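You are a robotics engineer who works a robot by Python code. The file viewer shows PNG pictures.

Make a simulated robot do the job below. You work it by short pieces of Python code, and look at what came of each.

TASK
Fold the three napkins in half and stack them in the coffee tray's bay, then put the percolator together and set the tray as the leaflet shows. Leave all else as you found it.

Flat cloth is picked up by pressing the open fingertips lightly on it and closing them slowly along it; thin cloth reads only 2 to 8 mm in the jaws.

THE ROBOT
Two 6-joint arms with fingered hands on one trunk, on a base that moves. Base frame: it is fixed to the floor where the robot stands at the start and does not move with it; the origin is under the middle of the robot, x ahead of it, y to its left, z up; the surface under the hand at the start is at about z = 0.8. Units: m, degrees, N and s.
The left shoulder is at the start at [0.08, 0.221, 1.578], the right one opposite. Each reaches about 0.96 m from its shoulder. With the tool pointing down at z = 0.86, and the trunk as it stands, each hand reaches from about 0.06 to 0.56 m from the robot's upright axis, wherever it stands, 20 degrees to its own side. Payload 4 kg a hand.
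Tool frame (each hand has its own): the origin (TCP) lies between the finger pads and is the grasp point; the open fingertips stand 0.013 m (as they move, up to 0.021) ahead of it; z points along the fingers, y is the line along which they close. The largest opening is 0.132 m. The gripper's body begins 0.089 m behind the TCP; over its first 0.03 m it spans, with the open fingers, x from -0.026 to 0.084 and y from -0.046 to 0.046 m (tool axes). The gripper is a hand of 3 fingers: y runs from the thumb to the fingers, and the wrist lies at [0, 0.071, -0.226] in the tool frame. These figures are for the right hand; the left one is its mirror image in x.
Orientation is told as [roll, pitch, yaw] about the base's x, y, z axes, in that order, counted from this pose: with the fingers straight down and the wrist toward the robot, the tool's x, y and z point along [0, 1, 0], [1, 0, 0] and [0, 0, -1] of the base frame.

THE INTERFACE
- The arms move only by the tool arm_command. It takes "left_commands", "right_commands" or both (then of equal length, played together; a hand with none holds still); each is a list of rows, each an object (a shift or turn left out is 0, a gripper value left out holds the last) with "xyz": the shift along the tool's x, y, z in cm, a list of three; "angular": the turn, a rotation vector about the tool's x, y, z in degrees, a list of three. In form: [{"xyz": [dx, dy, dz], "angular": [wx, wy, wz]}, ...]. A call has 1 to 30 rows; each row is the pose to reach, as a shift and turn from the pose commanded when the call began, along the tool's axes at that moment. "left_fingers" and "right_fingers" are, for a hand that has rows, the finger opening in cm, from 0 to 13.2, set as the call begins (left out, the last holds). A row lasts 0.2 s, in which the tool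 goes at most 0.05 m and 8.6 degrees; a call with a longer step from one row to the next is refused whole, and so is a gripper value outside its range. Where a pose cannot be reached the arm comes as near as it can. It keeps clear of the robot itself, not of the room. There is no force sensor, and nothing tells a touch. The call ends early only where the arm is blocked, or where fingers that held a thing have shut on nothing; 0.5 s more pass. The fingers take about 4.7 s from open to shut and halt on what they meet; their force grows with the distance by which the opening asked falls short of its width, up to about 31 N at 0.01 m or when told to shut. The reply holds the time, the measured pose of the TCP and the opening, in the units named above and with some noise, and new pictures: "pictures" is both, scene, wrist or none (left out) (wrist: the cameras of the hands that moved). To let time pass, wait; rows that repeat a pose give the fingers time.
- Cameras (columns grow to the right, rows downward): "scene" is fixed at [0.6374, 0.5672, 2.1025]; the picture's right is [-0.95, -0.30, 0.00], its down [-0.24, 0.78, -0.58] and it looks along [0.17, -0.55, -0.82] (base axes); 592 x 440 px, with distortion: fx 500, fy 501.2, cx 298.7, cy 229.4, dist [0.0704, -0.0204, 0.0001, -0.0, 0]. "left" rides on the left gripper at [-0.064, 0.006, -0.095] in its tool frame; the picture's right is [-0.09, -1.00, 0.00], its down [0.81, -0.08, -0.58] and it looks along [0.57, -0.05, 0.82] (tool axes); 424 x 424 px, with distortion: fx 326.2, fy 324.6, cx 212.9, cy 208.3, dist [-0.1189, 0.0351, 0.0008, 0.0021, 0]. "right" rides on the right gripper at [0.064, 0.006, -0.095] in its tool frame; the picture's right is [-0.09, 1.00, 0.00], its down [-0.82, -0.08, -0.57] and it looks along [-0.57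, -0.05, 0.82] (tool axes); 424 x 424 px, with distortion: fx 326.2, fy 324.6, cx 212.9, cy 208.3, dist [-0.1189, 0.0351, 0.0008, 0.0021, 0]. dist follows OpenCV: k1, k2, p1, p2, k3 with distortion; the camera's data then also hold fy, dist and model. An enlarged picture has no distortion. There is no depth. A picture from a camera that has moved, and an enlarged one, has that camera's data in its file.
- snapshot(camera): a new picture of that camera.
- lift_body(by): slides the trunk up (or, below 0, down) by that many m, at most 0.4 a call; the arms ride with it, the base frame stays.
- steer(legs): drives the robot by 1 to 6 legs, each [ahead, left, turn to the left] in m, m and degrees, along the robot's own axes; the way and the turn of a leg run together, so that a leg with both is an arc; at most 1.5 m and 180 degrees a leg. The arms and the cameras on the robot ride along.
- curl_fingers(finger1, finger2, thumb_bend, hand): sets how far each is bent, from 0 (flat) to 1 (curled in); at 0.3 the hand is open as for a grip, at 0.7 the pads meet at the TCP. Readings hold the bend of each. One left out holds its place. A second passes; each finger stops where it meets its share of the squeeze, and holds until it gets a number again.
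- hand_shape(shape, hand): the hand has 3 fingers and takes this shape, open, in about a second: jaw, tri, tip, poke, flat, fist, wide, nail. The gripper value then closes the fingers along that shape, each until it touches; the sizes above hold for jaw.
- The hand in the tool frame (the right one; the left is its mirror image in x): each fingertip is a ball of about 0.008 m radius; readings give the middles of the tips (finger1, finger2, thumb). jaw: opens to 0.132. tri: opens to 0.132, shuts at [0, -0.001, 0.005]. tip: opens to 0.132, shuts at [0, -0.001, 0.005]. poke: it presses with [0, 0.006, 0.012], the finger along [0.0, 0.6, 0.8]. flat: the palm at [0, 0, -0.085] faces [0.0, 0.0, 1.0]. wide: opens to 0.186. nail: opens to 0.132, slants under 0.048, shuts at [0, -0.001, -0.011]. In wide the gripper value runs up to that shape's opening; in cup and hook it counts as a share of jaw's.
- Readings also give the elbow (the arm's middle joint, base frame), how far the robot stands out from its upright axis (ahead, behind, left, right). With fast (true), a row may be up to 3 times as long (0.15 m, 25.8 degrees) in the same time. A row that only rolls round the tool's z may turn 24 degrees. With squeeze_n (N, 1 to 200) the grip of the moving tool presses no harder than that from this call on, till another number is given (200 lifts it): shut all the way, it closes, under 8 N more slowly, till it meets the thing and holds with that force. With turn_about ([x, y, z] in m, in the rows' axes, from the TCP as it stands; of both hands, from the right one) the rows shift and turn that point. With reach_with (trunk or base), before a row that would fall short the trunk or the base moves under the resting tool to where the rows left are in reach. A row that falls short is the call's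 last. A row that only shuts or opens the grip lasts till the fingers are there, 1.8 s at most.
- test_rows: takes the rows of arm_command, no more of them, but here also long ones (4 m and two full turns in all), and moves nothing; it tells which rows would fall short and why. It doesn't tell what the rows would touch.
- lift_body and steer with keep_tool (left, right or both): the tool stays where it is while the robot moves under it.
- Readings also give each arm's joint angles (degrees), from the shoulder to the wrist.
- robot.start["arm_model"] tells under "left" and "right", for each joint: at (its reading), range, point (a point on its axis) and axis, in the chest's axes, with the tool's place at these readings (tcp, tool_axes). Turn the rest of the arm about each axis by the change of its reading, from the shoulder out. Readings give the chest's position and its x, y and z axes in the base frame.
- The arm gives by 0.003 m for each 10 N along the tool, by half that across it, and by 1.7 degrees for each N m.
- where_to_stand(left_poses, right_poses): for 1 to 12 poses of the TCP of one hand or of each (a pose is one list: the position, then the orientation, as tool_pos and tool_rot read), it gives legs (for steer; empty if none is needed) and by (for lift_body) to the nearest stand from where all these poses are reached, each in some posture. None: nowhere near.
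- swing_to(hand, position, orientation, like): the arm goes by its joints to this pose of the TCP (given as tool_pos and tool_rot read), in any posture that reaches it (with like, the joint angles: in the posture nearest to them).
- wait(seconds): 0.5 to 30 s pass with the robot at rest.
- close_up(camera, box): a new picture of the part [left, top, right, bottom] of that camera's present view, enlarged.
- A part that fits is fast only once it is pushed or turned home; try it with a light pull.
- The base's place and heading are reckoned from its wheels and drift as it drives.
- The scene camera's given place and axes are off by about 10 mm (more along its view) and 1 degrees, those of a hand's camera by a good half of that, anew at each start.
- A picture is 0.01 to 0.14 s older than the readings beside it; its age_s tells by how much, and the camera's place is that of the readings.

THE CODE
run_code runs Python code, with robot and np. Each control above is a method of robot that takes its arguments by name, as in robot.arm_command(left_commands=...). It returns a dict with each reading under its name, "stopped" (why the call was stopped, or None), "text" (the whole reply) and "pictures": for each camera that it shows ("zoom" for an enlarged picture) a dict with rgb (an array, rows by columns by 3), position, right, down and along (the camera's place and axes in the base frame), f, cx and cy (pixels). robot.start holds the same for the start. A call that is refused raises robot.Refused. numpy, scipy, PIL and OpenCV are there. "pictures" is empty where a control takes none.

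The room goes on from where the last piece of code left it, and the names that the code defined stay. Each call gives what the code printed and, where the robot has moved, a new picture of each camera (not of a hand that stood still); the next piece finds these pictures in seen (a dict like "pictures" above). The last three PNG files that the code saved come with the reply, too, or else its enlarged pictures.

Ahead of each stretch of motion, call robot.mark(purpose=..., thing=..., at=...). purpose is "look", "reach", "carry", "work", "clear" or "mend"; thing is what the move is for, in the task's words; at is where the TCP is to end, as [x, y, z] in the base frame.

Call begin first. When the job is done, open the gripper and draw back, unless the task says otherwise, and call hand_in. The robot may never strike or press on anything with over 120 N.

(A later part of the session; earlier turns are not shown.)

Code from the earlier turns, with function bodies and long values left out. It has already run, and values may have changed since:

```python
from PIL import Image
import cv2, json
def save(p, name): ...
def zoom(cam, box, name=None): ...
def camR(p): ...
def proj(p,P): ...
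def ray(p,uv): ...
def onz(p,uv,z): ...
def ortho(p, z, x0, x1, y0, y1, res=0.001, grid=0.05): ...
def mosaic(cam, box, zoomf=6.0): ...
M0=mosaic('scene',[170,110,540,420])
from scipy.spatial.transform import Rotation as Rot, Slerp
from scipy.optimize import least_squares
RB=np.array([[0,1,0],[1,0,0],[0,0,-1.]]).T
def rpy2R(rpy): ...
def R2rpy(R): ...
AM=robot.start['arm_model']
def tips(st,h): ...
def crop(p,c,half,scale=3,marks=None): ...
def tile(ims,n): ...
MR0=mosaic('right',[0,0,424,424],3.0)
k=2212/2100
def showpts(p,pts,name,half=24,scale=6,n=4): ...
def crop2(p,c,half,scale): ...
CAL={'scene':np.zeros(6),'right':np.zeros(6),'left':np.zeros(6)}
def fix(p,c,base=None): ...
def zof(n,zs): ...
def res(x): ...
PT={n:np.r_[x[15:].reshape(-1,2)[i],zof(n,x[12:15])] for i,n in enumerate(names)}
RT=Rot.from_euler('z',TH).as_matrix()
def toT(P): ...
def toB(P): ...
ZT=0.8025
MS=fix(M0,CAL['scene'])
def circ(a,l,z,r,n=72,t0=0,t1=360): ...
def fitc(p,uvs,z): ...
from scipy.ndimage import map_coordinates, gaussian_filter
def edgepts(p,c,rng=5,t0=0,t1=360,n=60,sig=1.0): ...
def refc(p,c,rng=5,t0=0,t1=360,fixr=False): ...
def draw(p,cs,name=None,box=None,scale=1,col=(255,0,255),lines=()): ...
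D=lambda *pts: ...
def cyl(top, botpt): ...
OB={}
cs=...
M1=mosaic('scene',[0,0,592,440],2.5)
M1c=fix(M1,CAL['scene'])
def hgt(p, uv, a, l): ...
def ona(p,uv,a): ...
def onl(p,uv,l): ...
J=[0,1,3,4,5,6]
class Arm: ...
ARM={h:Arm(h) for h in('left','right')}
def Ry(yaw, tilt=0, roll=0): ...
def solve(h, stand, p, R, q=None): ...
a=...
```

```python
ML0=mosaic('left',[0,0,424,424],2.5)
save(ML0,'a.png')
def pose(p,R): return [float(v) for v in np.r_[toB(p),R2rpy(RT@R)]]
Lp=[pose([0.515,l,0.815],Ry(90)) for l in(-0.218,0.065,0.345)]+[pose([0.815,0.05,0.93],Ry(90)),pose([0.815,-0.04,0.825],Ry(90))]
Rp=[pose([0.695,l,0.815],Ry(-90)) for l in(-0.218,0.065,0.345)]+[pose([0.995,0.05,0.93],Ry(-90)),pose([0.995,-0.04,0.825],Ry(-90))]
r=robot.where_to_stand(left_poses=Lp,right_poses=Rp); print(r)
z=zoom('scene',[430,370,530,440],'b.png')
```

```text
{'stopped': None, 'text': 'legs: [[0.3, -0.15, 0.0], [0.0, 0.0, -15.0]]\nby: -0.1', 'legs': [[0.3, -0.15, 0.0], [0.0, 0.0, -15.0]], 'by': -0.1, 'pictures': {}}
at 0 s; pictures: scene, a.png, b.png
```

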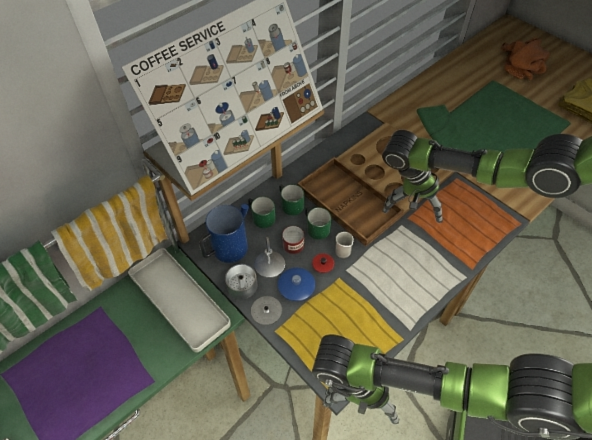

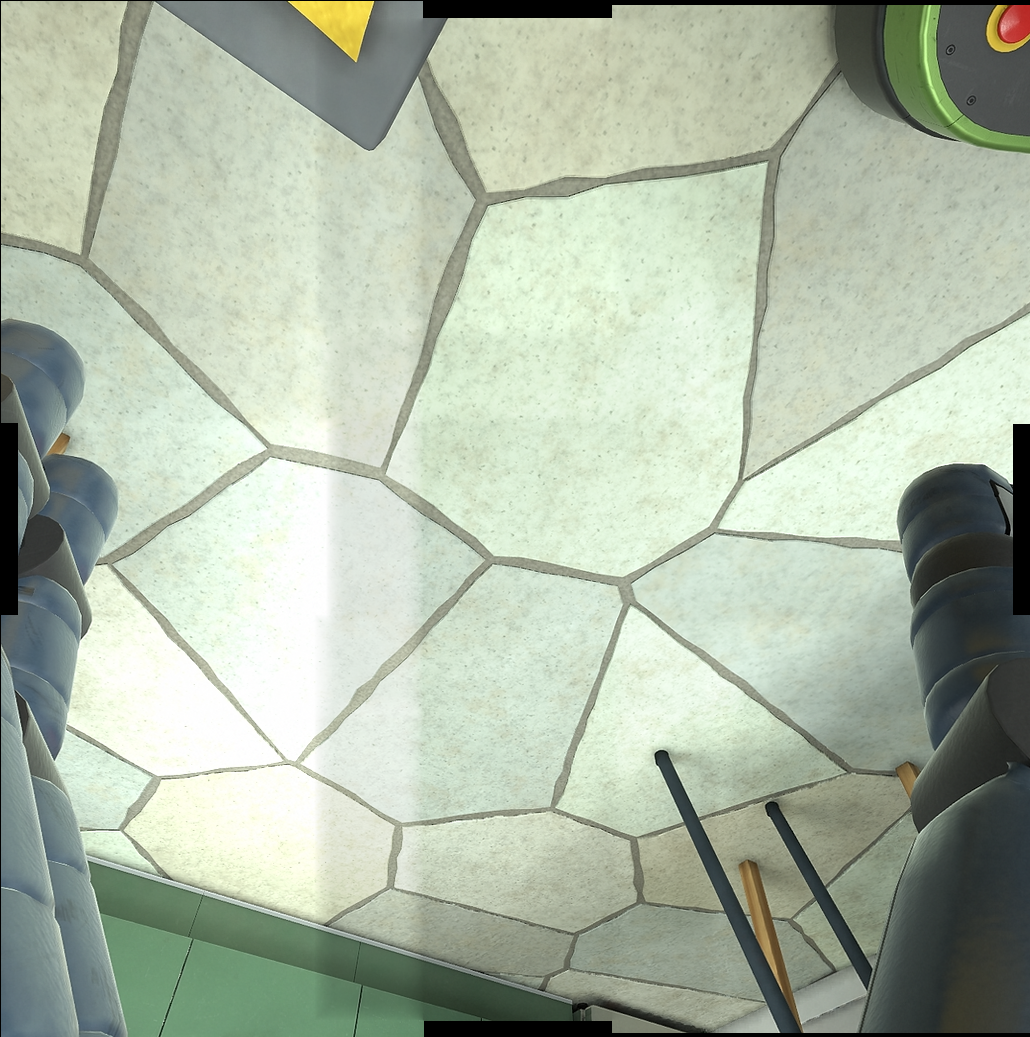

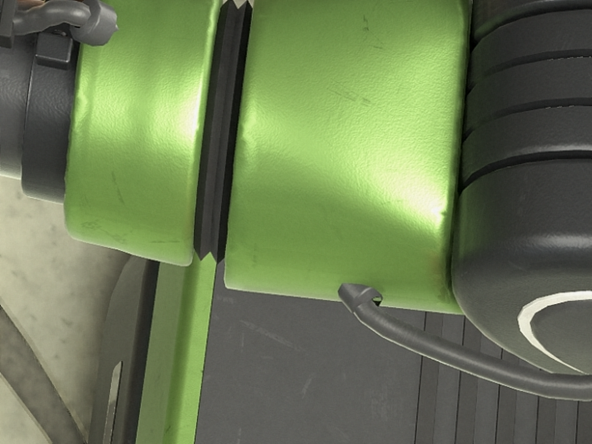

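```python
for z in (0.05,0.1,0.2): print(z,np.round(onz(ML0,[(835,30),(845,85),(880,115),(950,141)],z),3).tolist())
print(toT(onz(ML0,[(357,62),(371,150)],ZT)))
def segd(p1,q1,p2,q2):
    t=np.linspace(0,1,12)[:,None]; A=p1+(q1-p1)*t; B=p2+(q2-p2)*t
    return np.linalg.norm(A[:,None]-B[None],axis=2).min()
def caps(h,p,R,pts):
    p=np.array(p); sx=1 if h=='right' else -1
    sh,el,wr=pts[1],pts[2],pts[4]
    fa=pts[3]
    palm=p+R@[0,0,-0.125]
    return [(sh,el,0.075),(el,fa,0.07),(fa,wr,0.055),(wr,wr,0.075),(wr,palm,0.052),(p+R@[sx*0.066,0,-0.1],p+R@[sx*0.05,0,-0.14],0.02)]
def clear2(c1,c2): return min(segd(a[0],a[1],b[0],b[1])-a[2]-b[2] for a in c1 for b in c2)
SHELF=(np.array([0.945,0.07,1.17]),np.array([1.2,0.52,1.55]))
def boxd(c,box):
    out=[]
    for a,b,r in c:
        P=a+(b-a)*np.linspace(0,1,10)[:,None]
        out.append(np.linalg.norm(np.maximum(np.maximum(box[0]-P,P-box[1]),0),axis=1).min()-r)
    return min(out)
def basecl(s):
    Rz=Rot.from_euler('z',s[2],degrees=True).as_matrix()[:2,:2]; out=[]
    for leg in ([0.53,-0.325],[0.53,0.455]):
        q=np.abs(Rz.T@(np.array(leg)-s[:2]))-np.array([0.29-0.08,0.28-0.08])
        out.append(np.linalg.norm(np.maximum(q,0))+min(q.max(),0)-0.08-0.03)
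    return min(out)
def pairchk(s,pl,Rl,pr,Rr):
    ql,el,ml,ptl=solve('left',s,pl,Rl); qr,er,mr,ptr=solve('right',s,pr,Rr)
    if el>1e-3 or er>1e-3: return -99,-1,-1
    cl=caps('left',pl,Rl,ptl); cr=caps('right',pr,Rr,ptr)
    return min(ml,mr),clear2(cl,cr),min(boxd(cl,SHELF),boxd(cr,SHELF))
keys=[(0.605,-0.218,0.815),(0.605,0.065,0.815),(0.605,0.345,0.815),(0.605,0.345,0.93),(0.605,-0.218,0.93),(0.905,0.055,0.94),(0.905,-0.04,0.825)]
out=[]
for a in (0.2,0.25,0.3):
  for l in (0.0,0.06,0.12):
    for ps in (0,15,30):
      for cz in (1.4,1.46,1.52):
        s=np.array([a,l,ps,cz]); bc=basecl(s)
        rs=np.array([pairchk(s,[ka-0.088,kl,kz],Ry(90),[ka+0.088,kl,kz],Ry(-90)) for ka,kl,kz in keys])
        if rs[:,0].min()>-5: print(s,'base',round(bc,3),'joint',np.round(rs[:,0]),'arm',np.round(rs[:,1]*100),'shelf',round(rs[:,2].min(),3))
```

```text
0.05 [[0.235, 0.151, 0.05], [0.204, 0.203, 0.05], [0.15, 0.23, 0.05], [0.052, 0.25, 0.05]]
0.1 [[0.254, 0.151, 0.1], [0.224, 0.201, 0.1], [0.173, 0.227, 0.1], [0.079, 0.246, 0.1]]
0.2 [[0.291, 0.151, 0.2], [0.264, 0.196, 0.2], [0.218, 0.219, 0.2], [0.134, 0.236, 0.2]]
[[0.48195239 0.47442682 0.8025    ]
 [0.46720397 0.49329919 0.8025    ]]
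at 0 s; pictures: none, as the robot has not moved
```

```python
for s in ([0.3,0.06,15,1.48],[0.335,0.02,15,1.48],[0.3,0.06,30,1.48],[0.3,0.06,0,1.45],[0.3,0.06,15,1.42]):
    s=np.array(s); print(s,round(basecl(s),3))
    for ka,kl,kz in keys:
        ql,el,ml,ptl=solve('left',s,[ka-0.088,kl,kz],Ry(90)); qr,er,mr,ptr=solve('right',s,[ka+0.088,kl,kz],Ry(-90))
        print('  ',(ka,kl,kz),np.round(ql),round(el,3),np.round(qr),round(er,3),np.round(pairchk(s,[ka-0.088,kl,kz],Ry(90),[ka+0.088,kl,kz],Ry(-90)),3))
```

```text
[ 0.3   0.06 15.    1.48] 0.057
   (0.605, -0.218, 0.815) [-81.  18.  62.  22. -45. 146.] 0.0 [  47.  -11.   97.   35. -106.   62.] 0.0 [ 9.029 -0.11   0.382]
   (0.605, 0.065, 0.815) [-54. -19. 103.  35. -61. 119.] 0.0 [-11. -14.  99.  38. -70. 108.] 0.0 [4.4127e+01 4.1000e-02 2.1800e-01]
   (0.605, 0.345, 0.815) [  17.  -22.  105.   34. -104.   61.] 0.0 [-43.  17.  63.  27. -48. 135.] 0.0 [10.704  0.041  0.208]
   (0.605, 0.345, 0.93) [  17.  -23.  125.   39. -120.   73.] 0.0 [-43.  16.  85.  22. -67. 145.] 0.0 [-4.534  0.041  0.177]
   (0.605, -0.218, 0.93) [-81.  16.  84.  17. -64. 154.] 0.0 [  47.  -12.  116.   40. -121.   75.] 0.0 [-6.308 -0.102  0.346]
   (0.905, 0.055, 0.94) [-34.  23.  76.  38. -85. 110.] 0.0 [  3.  31.  63.  39. -86. 102.] 0.0 [2.9282e+01 3.0000e-02 1.1000e-02]
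   (0.905, -0.04, 0.825) [-43.  36.  35.  42. -57.  99.] 0.0 [ 13.  35.  37.  42. -75.  80.] 0.0 [3.2581e+01 2.7000e-02 1.0400e-01]
[ 0.335  0.02  15.     1.48 ] 0.074
   (0.605, -0.218, 0.815) [-83.   9.  74.  19. -47. 150.] 0.0 [  43.  -19.  103.   35. -103.   64.] 0.0 [12.205 -0.095  0.382]
   (0.605, 0.065, 0.815) [-52. -27. 108.  36. -61. 115.] 0.0 [-22. -15. 100.  35. -63. 117.] 0.0 [38.902  0.041  0.218]
   (0.605, 0.345, 0.815) [  30.  -23.  106.   29. -111.   49.] 0.0 [-49.  21.  58.  24. -44. 142.] 0.0 [3.794 0.041 0.208]
   (0.605, 0.345, 0.93) [  30.  -24.  126.   35. -127.   60.] 0.0 [-49.  18.  81.  19. -64. 151.] 0.0 [-12.3     0.041   0.177]
   (0.605, -0.218, 0.93) [-83.   8.  95.  15. -66. 157.] 0.0 [  43.  -20.  123.   40. -118.   77.] 0.0 [-2.896 -0.098  0.346]
   (0.905, 0.055, 0.94) [-31.  15.  87.  38. -90. 110.] 0.0 [ -2.  26.  70.  38. -85. 107.] 0.0 [2.5288e+01 3.7000e-02 1.1000e-02]
   (0.905, -0.04, 0.825) [-41.  23.  56.  40. -65. 103.] 0.0 [  8.  26.  51.  41. -76.  87.] 0.0 [3.8713e+01 3.5000e-02 1.0400e-01]
[ 0.3   0.06 30.    1.48] 0.079
   (0.605, -0.218, 0.815) [-90.  23.  54.  27. -45. 136.] 0.0 [  73.  -13.   98.   30. -112.   51.] 0.0 [ 2.864 -0.118  0.382]
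   (0.605, 0.065, 0.815) [-62. -11.  97.  37. -67. 112.] 0.0 [  8. -22. 105.  39. -71. 102.] 0.0 [4.1644e+01 4.1000e-02 2.1800e-01]
   (0.605, 0.345, 0.815) [  -4.  -14.   99.   36. -102.   67.] 0.0 [-30.   7.  77.  25. -51. 140.] 0.0 [12.711  0.041  0.208]
   (0.605, 0.345, 0.93) [  -4.  -14.  119.   41. -117.   80.] 0.0 [-30.   6.  97.  20. -69. 148.] 0.0 [-2.345  0.041  0.177]
   (0.605, -0.218, 0.93) [-90.  20.  78.  21. -64. 147.] 0.0 [  73.  -13.  118.   36. -128.   64.] 0.0 [-13.211  -0.114   0.346]
   (0.905, 0.055, 0.94) [-47.  33.  59.  39. -81. 105.] 0.0 [ 22.  22.  78.  39. -92. 102.] 0.0 [2.2902e+01 9.0000e-03 1.1000e-02]
   (0.905, -0.04, 0.825) [-55.  42.  26.  40. -57.  98.] 0.034 [ 32.  23.  56.  40. -83.  81.] 0.0 [-99  -1  -1]
[0.3  0.06 0.   1.45] 0.076
   (0.605, -0.218, 0.815) [-73.  11.  77.  15. -50. 157.] 0.0 [  22.   -7.   97.   38. -105.   73.] 0.0 [10.126 -0.08   0.382]
   (0.605, 0.065, 0.815) [-47. -28. 114.  31. -59. 128.] 0.0 [-27.  -5.  96.  37. -74. 111.] 0.0 [33.108  0.041  0.218]
   (0.605, 0.345, 0.815) [  45.  -29.  115.   29. -113.   50.] 0.0 [-54.  27.  54.  29. -50. 132.] 0.0 [1.556 0.041 0.208]
   (0.605, 0.345, 0.93) [  45.  -29.  134.   36. -130.   62.] 0.0 [-54.  25.  76.  24. -69. 142.] 0.0 [-14.531   0.041   0.177]
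   (0.605, -0.218, 0.93) [-73.  11.  96.  12. -69. 162.] 0.0 [  22.   -6.  115.   43. -120.   86.] 0.0 [-4.617 -0.096  0.346]
   (0.905, 0.055, 0.94) [-20.  14.  94.  37. -92. 116.] 0.0 [-13.  44.  46.  39. -81. 100.] 0.0 [2.3111e+01 4.1000e-02 1.1000e-02]
   (0.905, -0.04, 0.825) [-30.  20.  66.  37. -68. 111.] 0.0 [ -5.  42.  31.  41. -74.  83.] 0.012 [-99  -1  -1]
[ 0.3   0.06 15.    1.42] 0.057
   (0.605, -0.218, 0.815) [-81.  16.  75.  19. -55. 151.] 0.0 [  47.  -12.  108.   37. -114.   68.] 0.0 [ 0.953 -0.108  0.382]
   (0.605, 0.065, 0.815) [-54. -20. 114.  32. -69. 124.] 0.0 [-11. -15. 110.  36. -78. 114.] 0.0 [33.186  0.041  0.218]
   (0.605, 0.345, 0.815) [  17.  -24.  116.   36. -112.   66.] 0.0 [-43.  16.  76.  24. -58. 141.] 0.0 [2.791 0.041 0.208]
   (0.605, 0.345, 0.93) [  17.  -21.  134.   44. -128.   81.] 0.0 [-43.  17.  93.  21. -76. 149.] 0.0 [-12.694   0.041   0.177]
   (0.605, -0.218, 0.93) [-81.  17.  92.  16. -73. 157.] 0.0 [  46.  -10.  125.   45. -129.   83.] 0.0 [-14.087  -0.09    0.346]
   (0.905, 0.055, 0.94) [-34.  24.  84.  38. -93. 116.] 0.0 [  3.  31.  72.  39. -93. 108.] 0.0 [2.1772e+01 1.1000e-02 1.1000e-02]
   (0.905, -0.04, 0.825) [-43.  31.  54.  38. -69. 109.] 0.0 [ 13.  30.  56.  40. -85.  89.] 0.0 [2.9678e+01 1.6000e-02 1.0400e-01]
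at 0 s; pictures: none, as the robot has not moved
```

```python
HS=0.088
def pair(c,ang,tilt=0):
    # ang: direction from left (near) hand to right (far) hand in table frame
    u=np.array([np.cos(np.radians(ang)),np.sin(np.radians(ang)),0]); c=np.array(c,float)
    return c-HS*u,Ry(ang+90,tilt),c+HS*u,Ry(ang-90,-tilt)
keys=[((0.605,-0.218,0.815),-90),((0.605,-0.218,0.93),-90),((0.75,-0.1,0.95),-45),((0.605,0.065,0.815),0),((0.605,0.345,0.815),0),((0.605,0.345,0.93),0),((0.905,0.055,0.94),0),((0.905,-0.04,0.825),0)]
def Rdir(yaz,waz,tilt):
    # closing axis at azimuth yaz; the wrist leans by tilt toward azimuth waz
    w=np.radians(waz); ax=np.array([-np.sin(w),np.cos(w),0])
    return Rot.from_rotvec(ax*np.radians(tilt)).as_matrix()@Ry(yaz)
single=[([1.032,0.385,0.92],Rdir(135,-135,48)),([0.975,-0.29,0.93],Rdir(45,135,48)),([0.904,0.336,0.935],Ry(170)),([0.906,0.441,0.84],Ry(170)),([0.796,0.442,0.812],Ry(170)),([0.975,-0.29,1.10],Ry(110)),([0.975,-0.29,0.92],Ry(110)),([1.004,-0.153,0.86],Ry(110)),([1.047,0.236,0.855],Ry(150))]
for a in (0.28,0.32):
  for l in (0.06,0.11):
    for ps in (15,22,29.5):
      for cz in (1.42,1.48):
        s=np.array([a,l,ps,cz]); bc=basecl(s)
        rs=np.array([pairchk(s,*pair(c,an)) for c,an in keys])
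        sg=[]
        for p,R in single:
            q,e,m,pts=solve('right',s-[0,0,0,0.06],p,R); sg.append(int(m) if e<1e-3 else -99)
        print(s,'b',round(bc,2),np.round(rs[:,0]).astype(int),np.round(rs[:,1]*100).astype(int),sg)
```

```text
[ 0.28  0.06 15.    1.42] b 0.07 [  6 -11   2  35   4 -12  23  32] [4 4 4 4 4 4 1 2] [40, 12, 34, -99, -99, 5, 25, 26, -99]
[ 0.28  0.06 15.    1.48] b 0.07 [22 -3  9 44 11 -4 31 11] [4 4 4 4 4 4 3 4] [-99, 17, 42, -99, -99, 11, 32, 33, -99]
[ 0.28  0.06 22.    1.42] b 0.07 [  9 -10   3  36   5 -10  20  28] [-2 -1  4  4  4  4  0  1] [53, 13, 30, -99, 25, 4, 24, 25, -99]
[ 0.28  0.06 22.    1.48] b 0.07 [-99  -1  10  44  13  -2  28 -99] [-100   -2    4    4    4    4    2 -100] [38, 18, 37, -99, -99, 11, 32, 32, -99]
[ 0.28  0.06 29.5   1.42] b 0.09 [  6  -9   3  33   5  -9  17 -99] [  -6   -6    3    4    4    4   -1 -100] [54, 15, 26, -99, 37, 4, 25, 25, 39]
[ 0.28  0.06 29.5   1.48] b 0.09 [-99   1  11  42  13  -2  24 -99] [-100   -6    4    4    4    4    1 -100] [52, 20, 34, -99, 20, 10, 32, 32, -99]
[ 0.28  0.11 15.    1.42] b 0.03 [16 -5  7 31 11 -4 20 29] [2 2 3 4 4 4 0 0] [55, 17, 31, -99, 38, 8, 28, 29, -99]
[ 0.28  0.11 15.    1.48] b 0.03 [-99   4  14  38  19   4  27 -99] [-100    2    4    4    4    4    2 -100] [41, 22, 38, -99, -99, 14, 36, 36, -99]
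[ 0.28  0.11 22.    1.42] b 0.04 [-99  -3   8  30  12  -3  16 -99] [-100   -2    2    3    4    4   -1 -100] [56, 18, 27, 23, 37, 8, 28, 28, 37]
[ 0.28  0.11 22.    1.48] b 0.04 [-99   7  15  37  19   5  24 -99] [-100   -3    3    4    4    4    1 -100] [53, 23, 35, -99, 33, 14, 36, 36, -99]
[ 0.28  0.11 29.5   1.42] b 0.07 [-99  -1   9  28  12  -3  13 -99] [-100   -6    1    2    4    4   -2 -100] [54, 20, 25, 42, 33, 7, 28, 28, 40]
[ 0.28  0.11 29.5   1.48] b 0.07 [-99   3  16  36  19   5  21 -99] [-100   -6    2    4    4    4    0 -100] [61, 25, 32, 23, 42, 14, 36, 36, 37]
[ 0.32  0.06 15.    1.42] b 0.05 [  5 -11   2  32   2 -14  20  28] [-1  0  4  4  4  4  1  2] [52, 11, 29, -99, 11, 2, 22, 22, -99]
[ 0.32  0.06 15.    1.48] b 0.05 [16 -3  9 42 10 -5 28 37] [-1 -1  4  4  4  4  3  2] [38, 15, 36, -99, -99, 8, 30, 30, -99]
[ 0.32  0.06 22.    1.42] b 0.05 [  6 -11   2  32   3 -12  18  25] [-6 -6  4  4  4  4  0  1] [52, 12, 25, -99, 38, 1, 22, 22, 40]
[ 0.32  0.06 22.    1.48] b 0.05 [11 -3  9 43 11 -4 25 26] [-6 -6  4  4  4  4  2  1] [51, 17, 33, -99, -99, 8, 30, 29, -99]
[ 0.32  0.06 29.5   1.42] b 0.06 [ -4 -10   2  29   4 -11  15  22] [-11 -10   2   4   4   4  -1   0] [50, 14, 22, 34, 33, 1, 23, 22, 35]
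[ 0.32  0.06 29.5   1.48] b 0.06 [-99  -3   9  40  12  -3  22 -99] [-100  -11    3    4    4    4    1 -100] [56, 19, 30, -99, 34, 8, 31, 30, 40]
[ 0.32  0.11 15.    1.42] b 0.0 [12 -6  6 33 11 -5 17 24] [-2 -1  3  4  4  4 -1  0] [54, 16, 26, 16, 37, 5, 25, 25, 40]
[ 0.32  0.11 15.    1.48] b 0.0 [-99   3  13  41  18   4  24  26] [-100   -2    3    4    4    4    1    0] [54, 21, 34, -99, 28, 11, 33, 33, 14]
[ 0.32  0.11 22.    1.42] b 0.01 [ 8 -5  7 30 11 -4 14 21] [-6 -6  1  4  4  4 -2 -1] [52, 18, 23, 41, 33, 4, 26, 25, 38]
[ 0.32  0.11 22.    1.48] b 0.01 [-99   4  14  39  19   4  21 -99] [-100   -6    2    4    4    4    0 -100] [59, 23, 31, -99, 42, 11, 33, 33, 39]
[ 0.32  0.11 29.5   1.42] b 0.03 [-99  -5   7  28  11  -4  11   9] [-100   -9   -1    3    4    4   -3   -2] [50, 20, 21, 37, 29, 4, 26, 26, 34]
[ 0.32  0.11 29.5   1.48] b 0.03 [-99  -5  14  36  19   4  18 -99] [-100  -10    0    4    4    4   -1 -100] [57, 25, 28, 40, 38, 11, 34, 33, 43]
at 0 s; pictures: none, as the robot has not moved
```

```python
lib=r'''
H2=('left','right')
TF={'d':np.zeros(3)}      # correction of the wheel frame: da, dl, dtheta about PIVT
PIVT=np.array([0.8,0.0,0.0])
def _Rz(t): return Rot.from_euler('z',t).as_matrix()
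def B2T(p,R=None,d=None):
    d=TF['d'] if d is None else d
    Q=_Rz(d[2]); q=Q@(RT.T@np.array(p,float)-PIVT)+PIVT+[d[0],d[1],0]
    return q if R is None else (q,Q@RT.T@R)
def T2B(p,R=None):
    d=TF['d']; Q=_Rz(d[2]); q=RT@(Q.T@(np.array(p,float)-PIVT-[d[0],d[1],0])+PIVT)
    return q if R is None else (q,RT@Q.T@R)
def camT(p,name,cal=None,d=None):
    q=fix(p,CAL[name] if cal is None else cal)
    if name=='scene': d=np.zeros(3)
    pos,R=B2T(q['position'],camR(q).T,d); q['position']=pos; q['right'],q['down'],q['along']=R.T
    return q
def toB(P): return np.array(P,float)   # pictures are now kept in the table frame
def toT(P): return np.array(P,float)
S={'st':robot.start}; CMD={}; LOG=[]
def meas(h,s=None):
    s=s or S['st']; return B2T(s[h+'_tool_pos'],rpy2R(s[h+'_tool_rot']))
def sync(hs=H2):
    for h in hs: CMD[h]=(np.array(S['st'][h+'_tool_pos'],float),rpy2R(S['st'][h+'_tool_rot']))
def cmd(h): return B2T(*CMD[h])
def stand():
    s=S['st']; c=np.array(s['chest position']); X=np.array(s['chest axes'])[0]
    p,R=B2T(c,_Rz(np.arctan2(X[1],X[0]))); ps=np.degrees(np.arctan2(R[1,0],R[0,0]))
    p=p-R@[0.007,0,0]
    return np.array([p[0],p[1],ps,p[2]])
def yawof(R): return np.degrees(np.arctan2(R[1,1],R[0,1]))
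def upd(r,hs=H2,quiet=False):
    S['st']=r; LOG.append({k:v for k,v in r.items() if k not in('pictures',)})
    if r['stopped']: print('STOPPED:',r['stopped'])
    if not quiet:
        for h in hs:
            p,R=meas(h); pc,Rc=cmd(h)
            print(h,'t=%.1f'%r['time'],np.round(p,4),'yaw %.1f'%yawof(R),'err mm',np.round((p-pc)*1000,1),'deg',np.round(Rot.from_matrix(Rc.T@R).as_rotvec(degrees=True),1),'w',r[h+'_gripper_width'],'tips',r[h+'_fingertips'])
    return r
def plan(ways,v=0.2,w=34,sm=0.4):
    # ways: {hand:[(p,R) or (p,R,v),...]} of equal length; returns poses each 0.2 s
    hs=list(ways); n=len(ways[hs[0]]); W={h:[cmd(h)]+[(np.array(x[0],float),x[1]) for x in ways[h]] for h in hs}
    ts=[0]
    for i in range(n):
        vv=min([ways[h][i][2] if len(ways[h][i])>2 else v for h in hs])
        d=max(max(np.linalg.norm(W[h][i+1][0]-W[h][i][0])/vv,np.degrees(Rot.from_matrix(W[h][i][1].T@W[h][i+1][1]).magnitude())/w) for h in hs)
        ts.append(ts[-1]+max(d,0.01))
    ts=np.array(ts); N=max(1,int(np.ceil((ts[-1]+sm)/0.2-1e-6))); ts*=(N*0.2-sm)/ts[-1] if N*0.2>sm else 1
    out={}
    for h in hs:
        P=np.array([x[0] for x in W[h]]); sl=Slerp(ts,Rot.from_matrix([x[1] for x in W[h]])); o=[]
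        for j in range(1,N+1):
            tt=np.clip(j*0.2-np.linspace(0,sm,9),0,ts[-1])
            o.append((np.array([np.interp(tt,ts,P[:,i]).mean() for i in range(3)]),sl(tt).mean().as_matrix()))
        o[-1]=W[h][-1]; out[h]=o
    return out
def rows(h,poses):
    p0,R0=cmd(h)
    return [{'xyz':[round(float(x),3) for x in R0.T@(p-p0)*100],'angular':[round(float(x),3) for x in Rot.from_matrix(R0.T@R).as_rotvec(degrees=True)]} for p,R in poses]
def check(pl,st_=None,test=True):
    s=stand() if st_ is None else st_; n=len(list(pl.values())[0]); C={}; 
    for h in H2:
        q=np.array(S['st'][h+'_joint angles'])[J]; ps=pl.get(h,[cmd(h)]*n); C[h]=[]; mm=[]; ee=[]; Q=[q]
        for p,R in ps:
            q,e,m,pts=solve(h,s,p,R,q); mm.append(m); ee.append(e); Q.append(q); C[h].append(caps(h,p,R,pts))
        if h in pl: print(h,'rows',n,'joint margin %.0f@%d'%(min(mm),np.argmin(mm)),'ik %.4f'%max(ee),'shelf %.3f'%min(boxd(c,SHELF) for c in C[h]),'dq %.0f'%np.abs(np.diff(Q,axis=0)).max(),'q',np.round(q))
    cl=[clear2(a,b) for a,b in zip(C['left'],C['right'])]; print('arms clear %.3f@%d'%(min(cl),np.argmin(cl)))
    if test:
        stp=int(np.ceil(n/30)); idx=list(range(n-1,-1,-stp))[::-1]
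        print(robot.test_rows(**{h+'_commands':rows(h,[pl[h][i] for i in idx]) for h in pl})['text'])
def run(pl,fingers=None,quiet=False,**kw):
    n=len(list(pl.values())[0]); nc=int(np.ceil(n/30)); cuts=np.linspace(0,n,nc+1).round().astype(int)
    for i in range(nc):
        a={h+'_commands':rows(h,pl[h][cuts[i]:cuts[i+1]]) for h in pl}
        if fingers is not None and i==0:
            for h in pl: a[h+'_fingers']=float(fingers[h] if isinstance(fingers,dict) else fingers)
        r=robot.arm_command(**a,**kw)
        for h in pl: CMD[h]=T2B(*pl[h][cuts[i+1]-1])
        upd(r,list(pl),quiet or i<nc-1)
        if r['stopped']: print(r['text']); break
    return r
def mark(purpose,thing,p): robot.mark(purpose=purpose,thing=thing,at=[round(float(x),3) for x in T2B(p)])
def pw(*cs):
    # waypoints of both hands from (centre, angle, tilt[, speed])
    L=[];R_=[]
    for c in cs:
        a,Ra,b,Rb=pair(c[0],c[1],c[2]); L.append((a,Ra)+tuple(c[3:])); R_.append((b,Rb)+tuple(c[3:]))
    return {'left':L,'right':R_}
'''
exec(lib); sync()
print(stand(),[np.round(meas(h)[0],3) for h in H2])
ST1=np.array([0.28,0.06,15,1.48])
def relpose(p,R,s_from,s_to):
    Q=_Rz(np.radians(s_to[2]-s_from[2])); return Q@(np.array(p)-[s_from[0],s_from[1],s_from[3]])+[s_to[0],s_to[1],s_to[3]],Q@R
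a,Ra,b,Rb=pair([0.605,0.065,0.92],0)
s0=stand()
wl=relpose(a,Ra,ST1,s0); wr=relpose(b,Rb,ST1,s0); print(wl[0],wr[0])
pl=plan({'left':[((cmd('left')[0]+wl[0])/2+[0,0.04,-0.02],Ry(80)),wl],'right':[((cmd('right')[0]+wr[0])/2+[0.03,-0.02,-0.01],Ry(-35)),wr]})
check(pl)
```

```text
[-9.72561380e-04 -1.12433285e-03  2.94859781e+01  1.57770000e+00] [array([0.415, 0.488, 0.963]), array([ 0.68 , -0.01 ,  0.965])]
[0.22724223 0.06300062 1.0177    ] [0.39764699 0.1070258  1.0177    ]
left rows 19 joint margin -9@4 ik 0.0000 shelf 0.397 dq 9 q [-52. -17. 119.  32. -78. 127.]
right rows 19 joint margin -8@5 ik 0.0000 shelf 0.135 dq 8 q [ -9. -12. 114.  36. -85. 117.]
arms clear 0.041@18
left hand would fall short: row 1, 2, 3, 4, 5, 6, 7, 8, 9, 10, 11, 12, 13, 14, 15, 16, 17, 18, 19 (row 1: joint 5 at its end (1 is at the shoulder); short by 0.004 m and 1.0 degrees; another posture of the arm reaches the last pose; with reach_with the robot looks for a place from which the rows are in reach)
right hand would fall short: row 2, 3, 4, 5, 6, 7, 8, 9, 10, 11, 12, 13, 14, 15, 16, 17, 18, 19 (row 2: joint 5 at its end (1 is at the shoulder); short by 0.01 m and 5.0 degrees; another posture of the arm reaches the last pose; with reach_with the robot looks for a place from which the rows are in reach)
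left fingertips at the last pose, as now bent (base frame): [[0.257, 0.012, 1.014], [0.234, 0.018, 1.014], [0.207, -0.129, 1.015]]
right fingertips at the last pose, as now bent (base frame): [[0.389, -0.177, 1.014], [0.366, -0.171, 1.014], [0.416, -0.03, 1.015]]
at 0 s; pictures: scene
```

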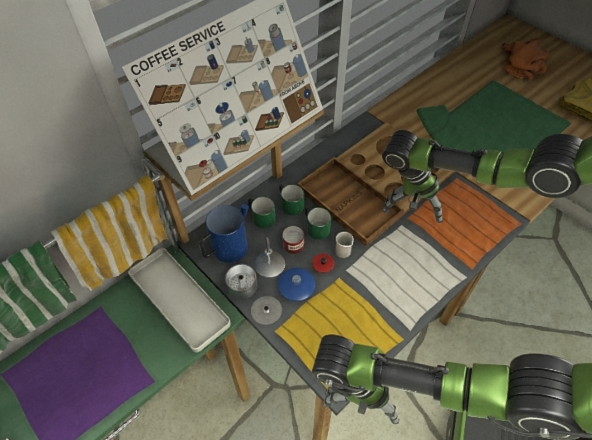

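```python
def fkT(h,q,s=None):
    s=stand() if s is None else s
    Q=_Rz(np.radians(s[2])); c=np.array([s[0],s[1],s[3]])+Q@[0.007,0,0]; p,R=ARM[h].fk(q)
    return Q@p+c,Q@R
def jway(h,p0,R0,p1,R1,n=6,q0=None,q1=None):
    s=stand()
    q0=solve(h,s,p0,R0,np.array(S['st'][h+'_joint angles'])[J] if q0 is None else q0)[0]
    q1=solve(h,s,p1,R1,q1)[0]
    return [fkT(h,q0+(q1-q0)*t) for t in np.linspace(0,1,n+1)[1:-1]]+[(np.array(p1,float),R1)]
W={'left':jway('left',*cmd('left'),*wl),'right':jway('right',*cmd('right'),*wr)}
for h in H2: print(np.round([x[0] for x in W[h]],3))
pl=plan(W); check(pl)
```

```text
[[0.444 0.428 0.939]
 [0.448 0.356 0.931]
 [0.424 0.279 0.934]
 [0.377 0.202 0.948]
 [0.31  0.128 0.974]
 [0.227 0.063 1.018]]
[[0.678 0.02  0.945]
 [0.655 0.044 0.94 ]
 [0.614 0.063 0.945]
 [0.555 0.078 0.957]
 [0.481 0.093 0.98 ]
 [0.398 0.107 1.018]]
left rows 20 joint margin 1@0 ik 0.0000 shelf 0.392 dq 7 q [-52. -17. 119.  32. -78. 127.]
right rows 20 joint margin 1@0 ik 0.0000 shelf 0.136 dq 7 q [ -9. -12. 114.  36. -85. 117.]
arms clear 0.024@15
every row is in reach
left fingertips at the last pose, as now bent (base frame): [[0.257, 0.012, 1.014], [0.234, 0.018, 1.014], [0.207, -0.129, 1.015]]
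right fingertips at the last pose, as now bent (base frame): [[0.389, -0.177, 1.014], [0.366, -0.171, 1.014], [0.416, -0.03, 1.015]]
at 0 s; pictures: scene
```

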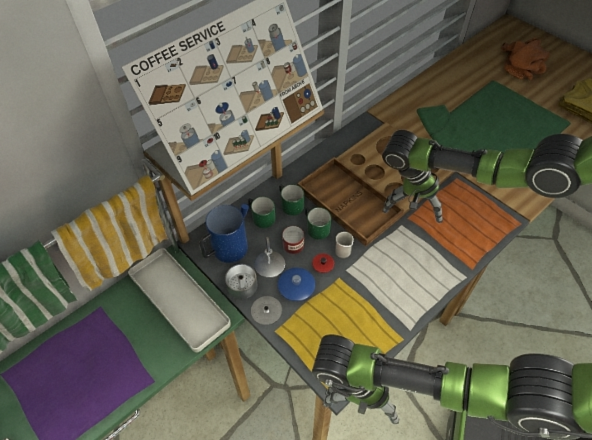

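```python
MS=camT(M0,'scene'); MR=camT(MR0,'right')
im=ortho(MS,ZT+0.002,0.45,0.76,-0.37,0.5,res=0.0005); Image.fromarray(im).save('a.png')
import matplotlib; matplotlib.use('Agg'); import matplotlib.pyplot as plt
o=ortho(MS,ZT+0.002,0.46,0.75,-0.075,0.205,res=0.00025,grid=0).astype(float).mean(2)
m=o>140
fig,ax=plt.subplots(2,2,figsize=(14,8))
ii=np.arange(100,1080); L=[0.205-0.00025*np.argmax(m[i]) for i in ii]; Rr=[0.205-0.00025*(m.shape[1]-np.argmax(m[i,::-1])) for i in ii]
aa=0.75-ii*0.00025
ax[0,0].plot(aa,L); ax[0,1].plot(aa,Rr)
from scipy.ndimage import gaussian_filter1d as g1
ax[1,0].plot(aa,np.gradient(g1(np.array(L),10),aa)); ax[1,1].plot(aa,(np.array(L)+Rr)/2)
plt.savefig('b.png',dpi=70)
```

```text
Traceback (most recent call last):
  File "code18", line 3, in <module>
    import matplotlib; matplotlib.use('Agg'); import matplotlib.pyplot as plt
    ^^^^^^^^^^^^^^^^^
ModuleNotFoundError: No module named 'matplotlib'
at 0 s; pictures: a.png
```

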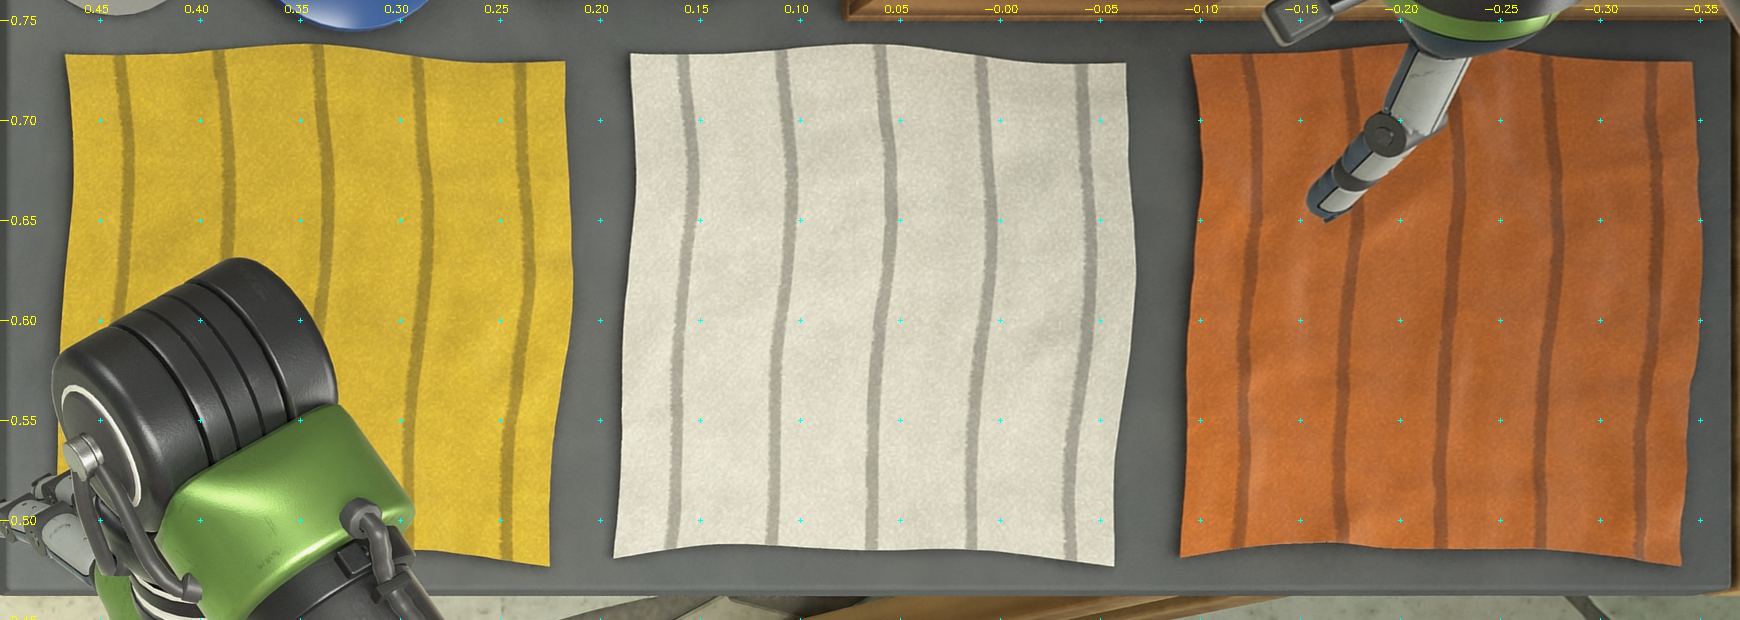

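```python
mark('reach','white napkin',[0.697,0.061,0.92])
r=run(pl,fingers=6.0)
print(r['stands out'])
d=RT@np.r_[ST1[:2]-stand()[:2],0]; hd=np.radians(r['robot x, y, heading'][2]); th=ST1[2]-stand()[2]
v=_Rz(-hd-np.radians(th)/2)@d/np.sinc(np.radians(th)/2/np.pi)
print(v,th)
if not r['stopped']:
    r=robot.steer(legs=[[float(v[0]),float(v[1]),float(th)]]); S['st']=r; sync(); upd(r); print(stand(),r['stands out'])
```

```text
left t=5.4 [0.2247 0.0624 1.0191] yaw 104.5 err mm [-2.5 -0.6  1.4] deg [0.1 0.1 0. ] w 0.0589 tips [[-0.0123, 0.037, 0.0047], [0.0119, 0.0368, 0.0051], [-0.0001, -0.0387, 0.0034]]
right t=5.4 [0.3954 0.1063 1.0187] yaw -75.3 err mm [-2.2 -0.7  1. ] deg [ 0.1  0.3 -0.2] w 0.0599 tips [[0.0114, 0.0377, 0.0049], [-0.0126, 0.038, 0.0056], [-0.0002, -0.0391, 0.0046]]
[0.48, 0.29, 0.36, 0.3]
[ 0.2882327  -0.04858982  0.        ] -14.48597809364096
left t=8.2 [0.5124 0.0654 1.0186] yaw 89.9 err mm [0. 0. 0.] deg [0. 0. 0.] w 0.0589 tips [[-0.0123, 0.037, 0.0047], [0.0119, 0.0368, 0.0051], [-0.0001, -0.0387, 0.0034]]
right t=8.2 [0.689  0.0647 1.0185] yaw -89.9 err mm [0. 0. 0.] deg [0. 0. 0.] w 0.0599 tips [[0.0114, 0.0377, 0.0049], [-0.0126, 0.038, 0.0056], [-0.0002, -0.0391, 0.0046]]
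[ 0.27446841  0.06015358 14.8730582   1.5776    ] [0.48, 0.29, 0.36, 0.3]
at 8 s; pictures: scene, right, left
```

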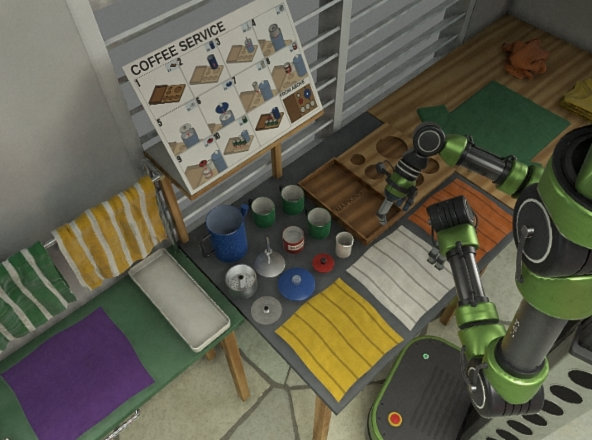

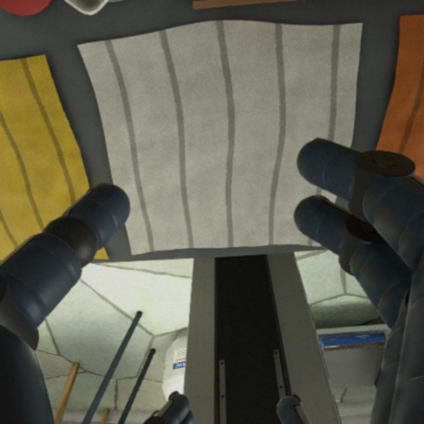

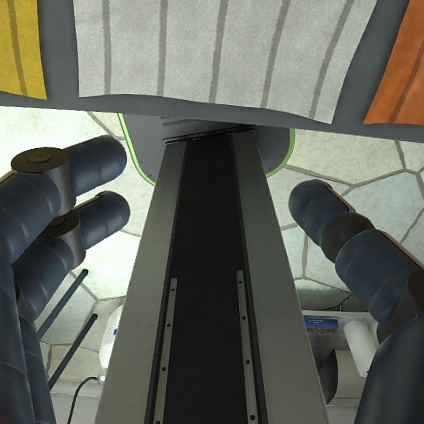

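```python
st1=S['st']
MR1=mosaic('right',[0,0,424,424],3.0); ML1=mosaic('left',[0,0,424,424],3.0)
MS1=mosaic('scene',[330,150,480,300])
r=robot.lift_body(by=-0.1); S['st']=r; sync(); upd(r); print(stand())
st2=S['st']
MR2=mosaic('right',[0,0,424,424],3.0); ML2=mosaic('left',[0,0,424,424],3.0)
MS2=mosaic('scene',[330,150,480,320])
Image.fromarray(np.hstack([cv2.resize(m['rgb'],(700,700)) for m in (MR2,ML2)])).save('a.png')
def pred(p,cam,names,half=24):
    q=camT(p,cam); out={}
    for n in names:
        if (PTT[n]-q['position'])@q['along']<0.02: continue
        uv=proj(q,PTT[n])[0]; h,w=p['rgb'].shape[:2]
        if 15<uv[0]<w-15 and 15<uv[1]<h-15: out[n]=(int(round(uv[0])),int(round(uv[1])))
    return out
PTT={n:P@RT for n,P in PT.items()}
nn=[n for n in PTT if n[0] in 'woy']
ims=[]
for nm,p,c in (('R1',MR1,'right'),('L1',ML1,'left'),('R2',MR2,'right'),('L2',ML2,'left')):
    pr=pred(p,c,nn); print(nm,pr)
    for n,uv in pr.items():
        im=crop2(p,uv,40,3); cv2.putText(im,nm+n,(30,230),0,0.5,(255,255,255),1); ims.append(im)
Image.fromarray(tile(ims,6)).save('b.png')
```

```text
left t=10.0 [0.5112 0.0656 0.9196] yaw 89.9 err mm [0. 0. 0.] deg [0. 0. 0.] w 0.0589 tips [[-0.0123, 0.037, 0.0047], [0.0119, 0.0368, 0.0051], [-0.0001, -0.0387, 0.0034]]
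right t=10.0 [0.6873 0.0647 0.9195] yaw -89.9 err mm [0. 0. 0.] deg [0. 0. 0.] w 0.0599 tips [[0.0114, 0.0377, 0.0049], [-0.0126, 0.038, 0.0056], [-0.0002, -0.0391, 0.0046]]
[ 0.27227324  0.06017525 14.87860231  1.4779    ]
R1 {'oFL': (1131, 35), 'oNL': (983, 677), 'wFL': (229, 126), 'wFR': (1020, 62), 'wNL': (390, 716), 'wNR': (911, 689), 'yFR': (136, 150), 'yNR': (330, 726)}
L1 {'oNL': (1021, 357), 'wNL': (237, 285), 'wNR': (931, 360), 'yNR': (148, 289)}
R2 {'oNL': (1077, 845), 'wFL': (61, 167), 'wNL': (334, 885), 'wNR': (986, 857), 'yNR': (259, 896)}
L2 {'oNL': (1164, 478), 'wNL': (99, 390), 'wNR': (1043, 482)}
at 10 s; pictures: scene, right, left, a.png, b.png
```

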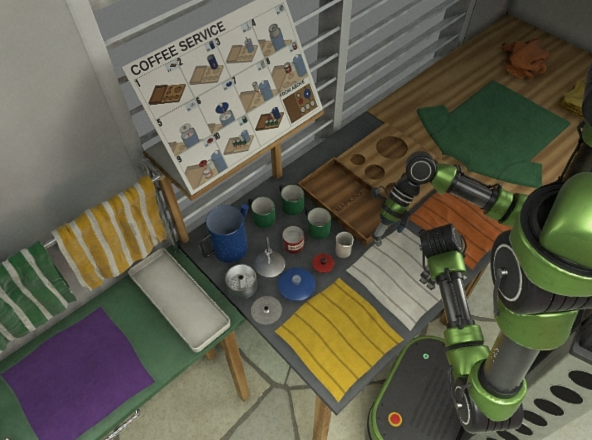

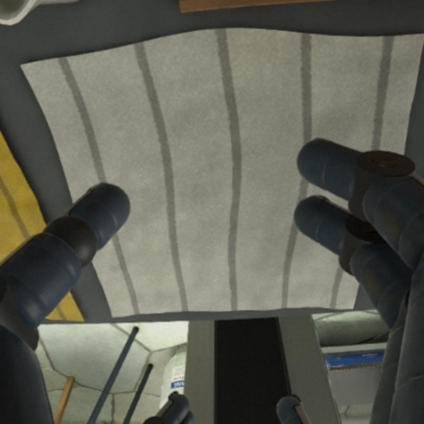

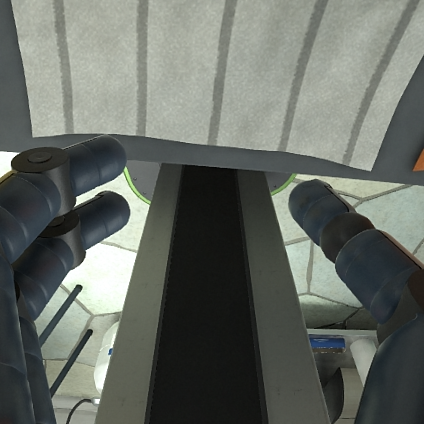

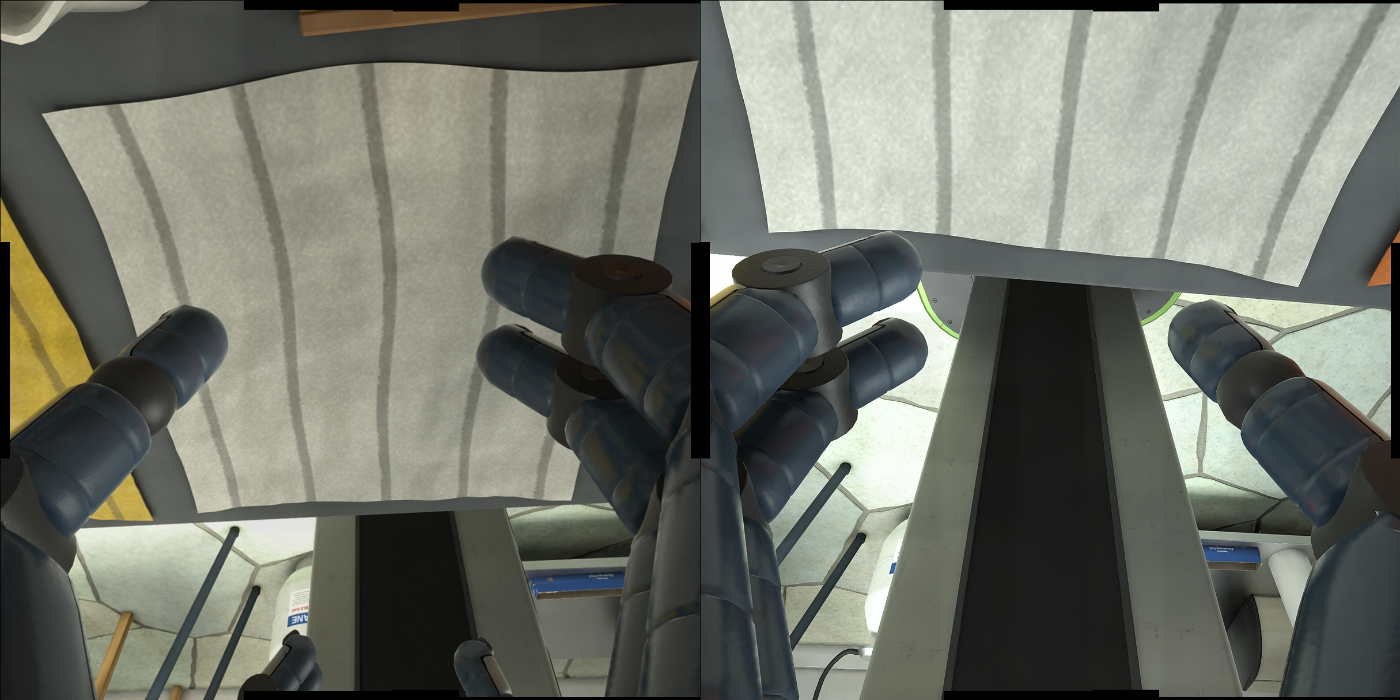

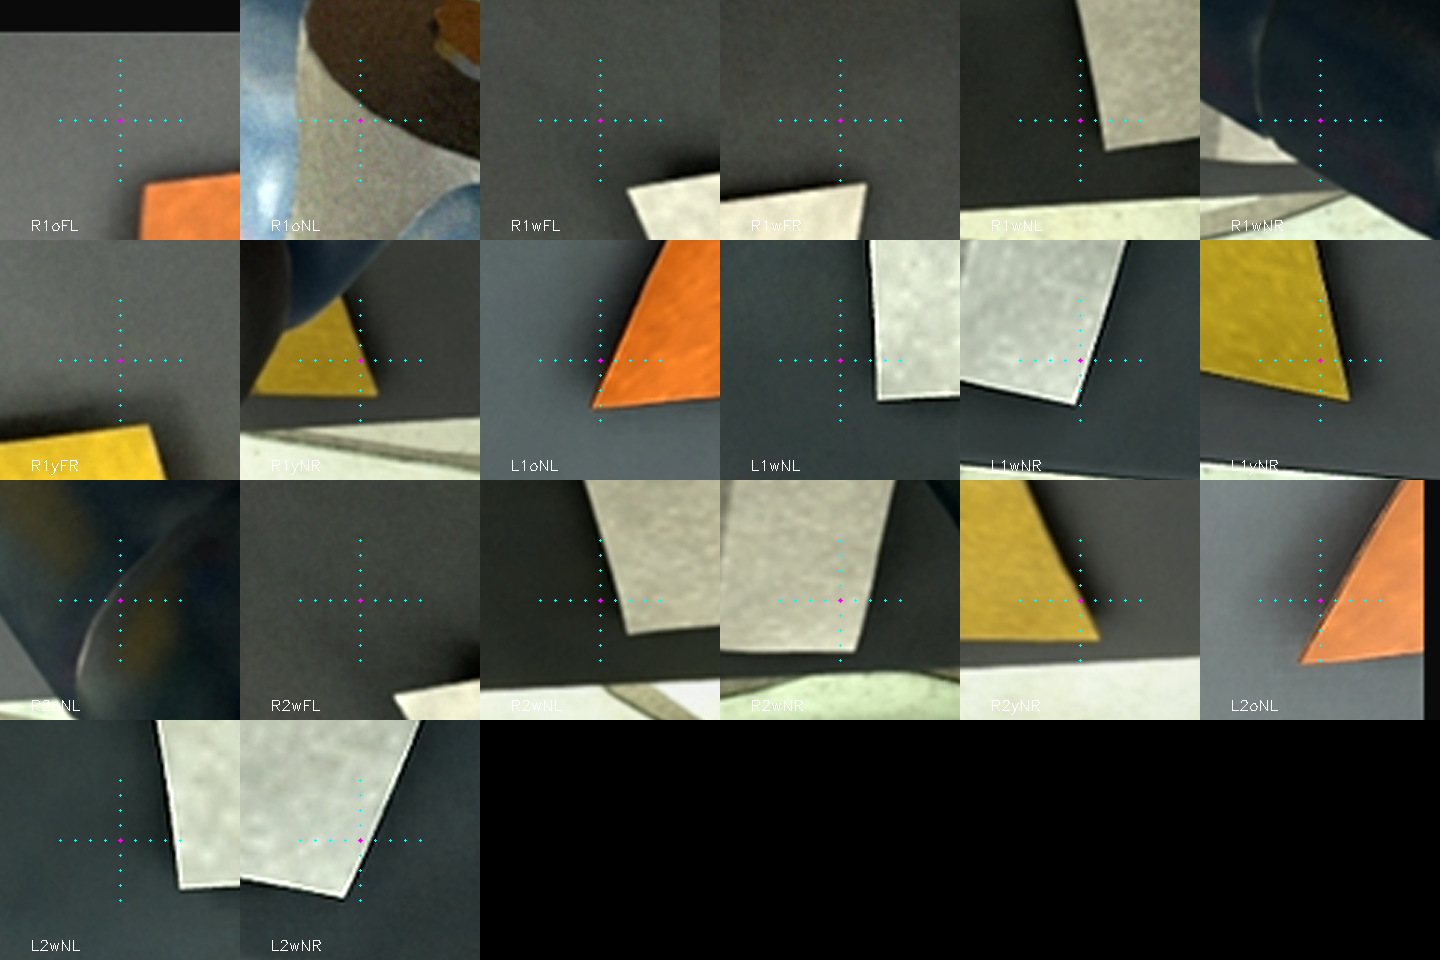

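```python
def tipsT(s,h,d=None,tp=None):
    p,R=B2T(s[h+'_tool_pos'],rpy2R(s[h+'_tool_rot']),d); return p+np.array(s[h+'_fingertips'] if tp is None else tp)@R.T
def tiptile(p,cam,P,half,scale,r=0.008):
    q=camT(p,cam); ims=[]; uvs=[]
    for X in P:
        uv=proj(q,X)[0]; im=crop2(p,uv,half,scale); uvs.append(uv)
        d=X-q['position']; d/=np.linalg.norm(d); e1=np.cross(d,[0,0,1.]); e1/=np.linalg.norm(e1); e2=np.cross(d,e1)
        t=np.linspace(0,2*np.pi,36)[:,None]
        for c in (proj(q,X+r*(np.cos(t)*e1+np.sin(t)*e2))-uv+half)*scale: cv2.circle(im,(int(round(c[0])),int(round(c[1]))),1,(255,255,0),-1)
        ims.append(im)
    return ims,np.array(uvs)
TP={'right':np.array([[0.012,0.0378,0.005],[-0.012,0.0378,0.005],[0,-0.039,0.004]]),'left':np.array([[-0.012,0.037,0.005],[0.012,0.037,0.005],[0,-0.0385,0.004]])}
a,uR=tiptile(MR2,'right',tipsT(st2,'right',tp=TP['right']),90,2); b,uL=tiptile(ML2,'left',tipsT(st2,'left',tp=TP['left']),90,2)
c,uS=tiptile(MS2,'scene',tipsT(st2,'right',tp=TP['right']),45,4); d,uS2=tiptile(MS2,'scene',tipsT(st2,'left',tp=TP['left']),45,4)
print(uR,uL,uS,uS2)
Image.fromarray(tile(a+b+c+d,3)).save('a.png')
```

```text
[[897.62746897 467.76765826]
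 [881.35630404 617.0372754 ]
 [341.58079528 591.71845397]] [[326.25195151 457.79005933]
 [343.0087453  609.5331409 ]
 [880.67286212 584.58925407]] [[393.68869119 455.54094092]
 [432.15891151 485.66868172]
 [306.1477491  560.67409262]] [[584.00748851 785.78362168]
 [626.8514787  820.71744211]
 [710.84225987 702.22566576]]
at 10 s; pictures: a.png
```

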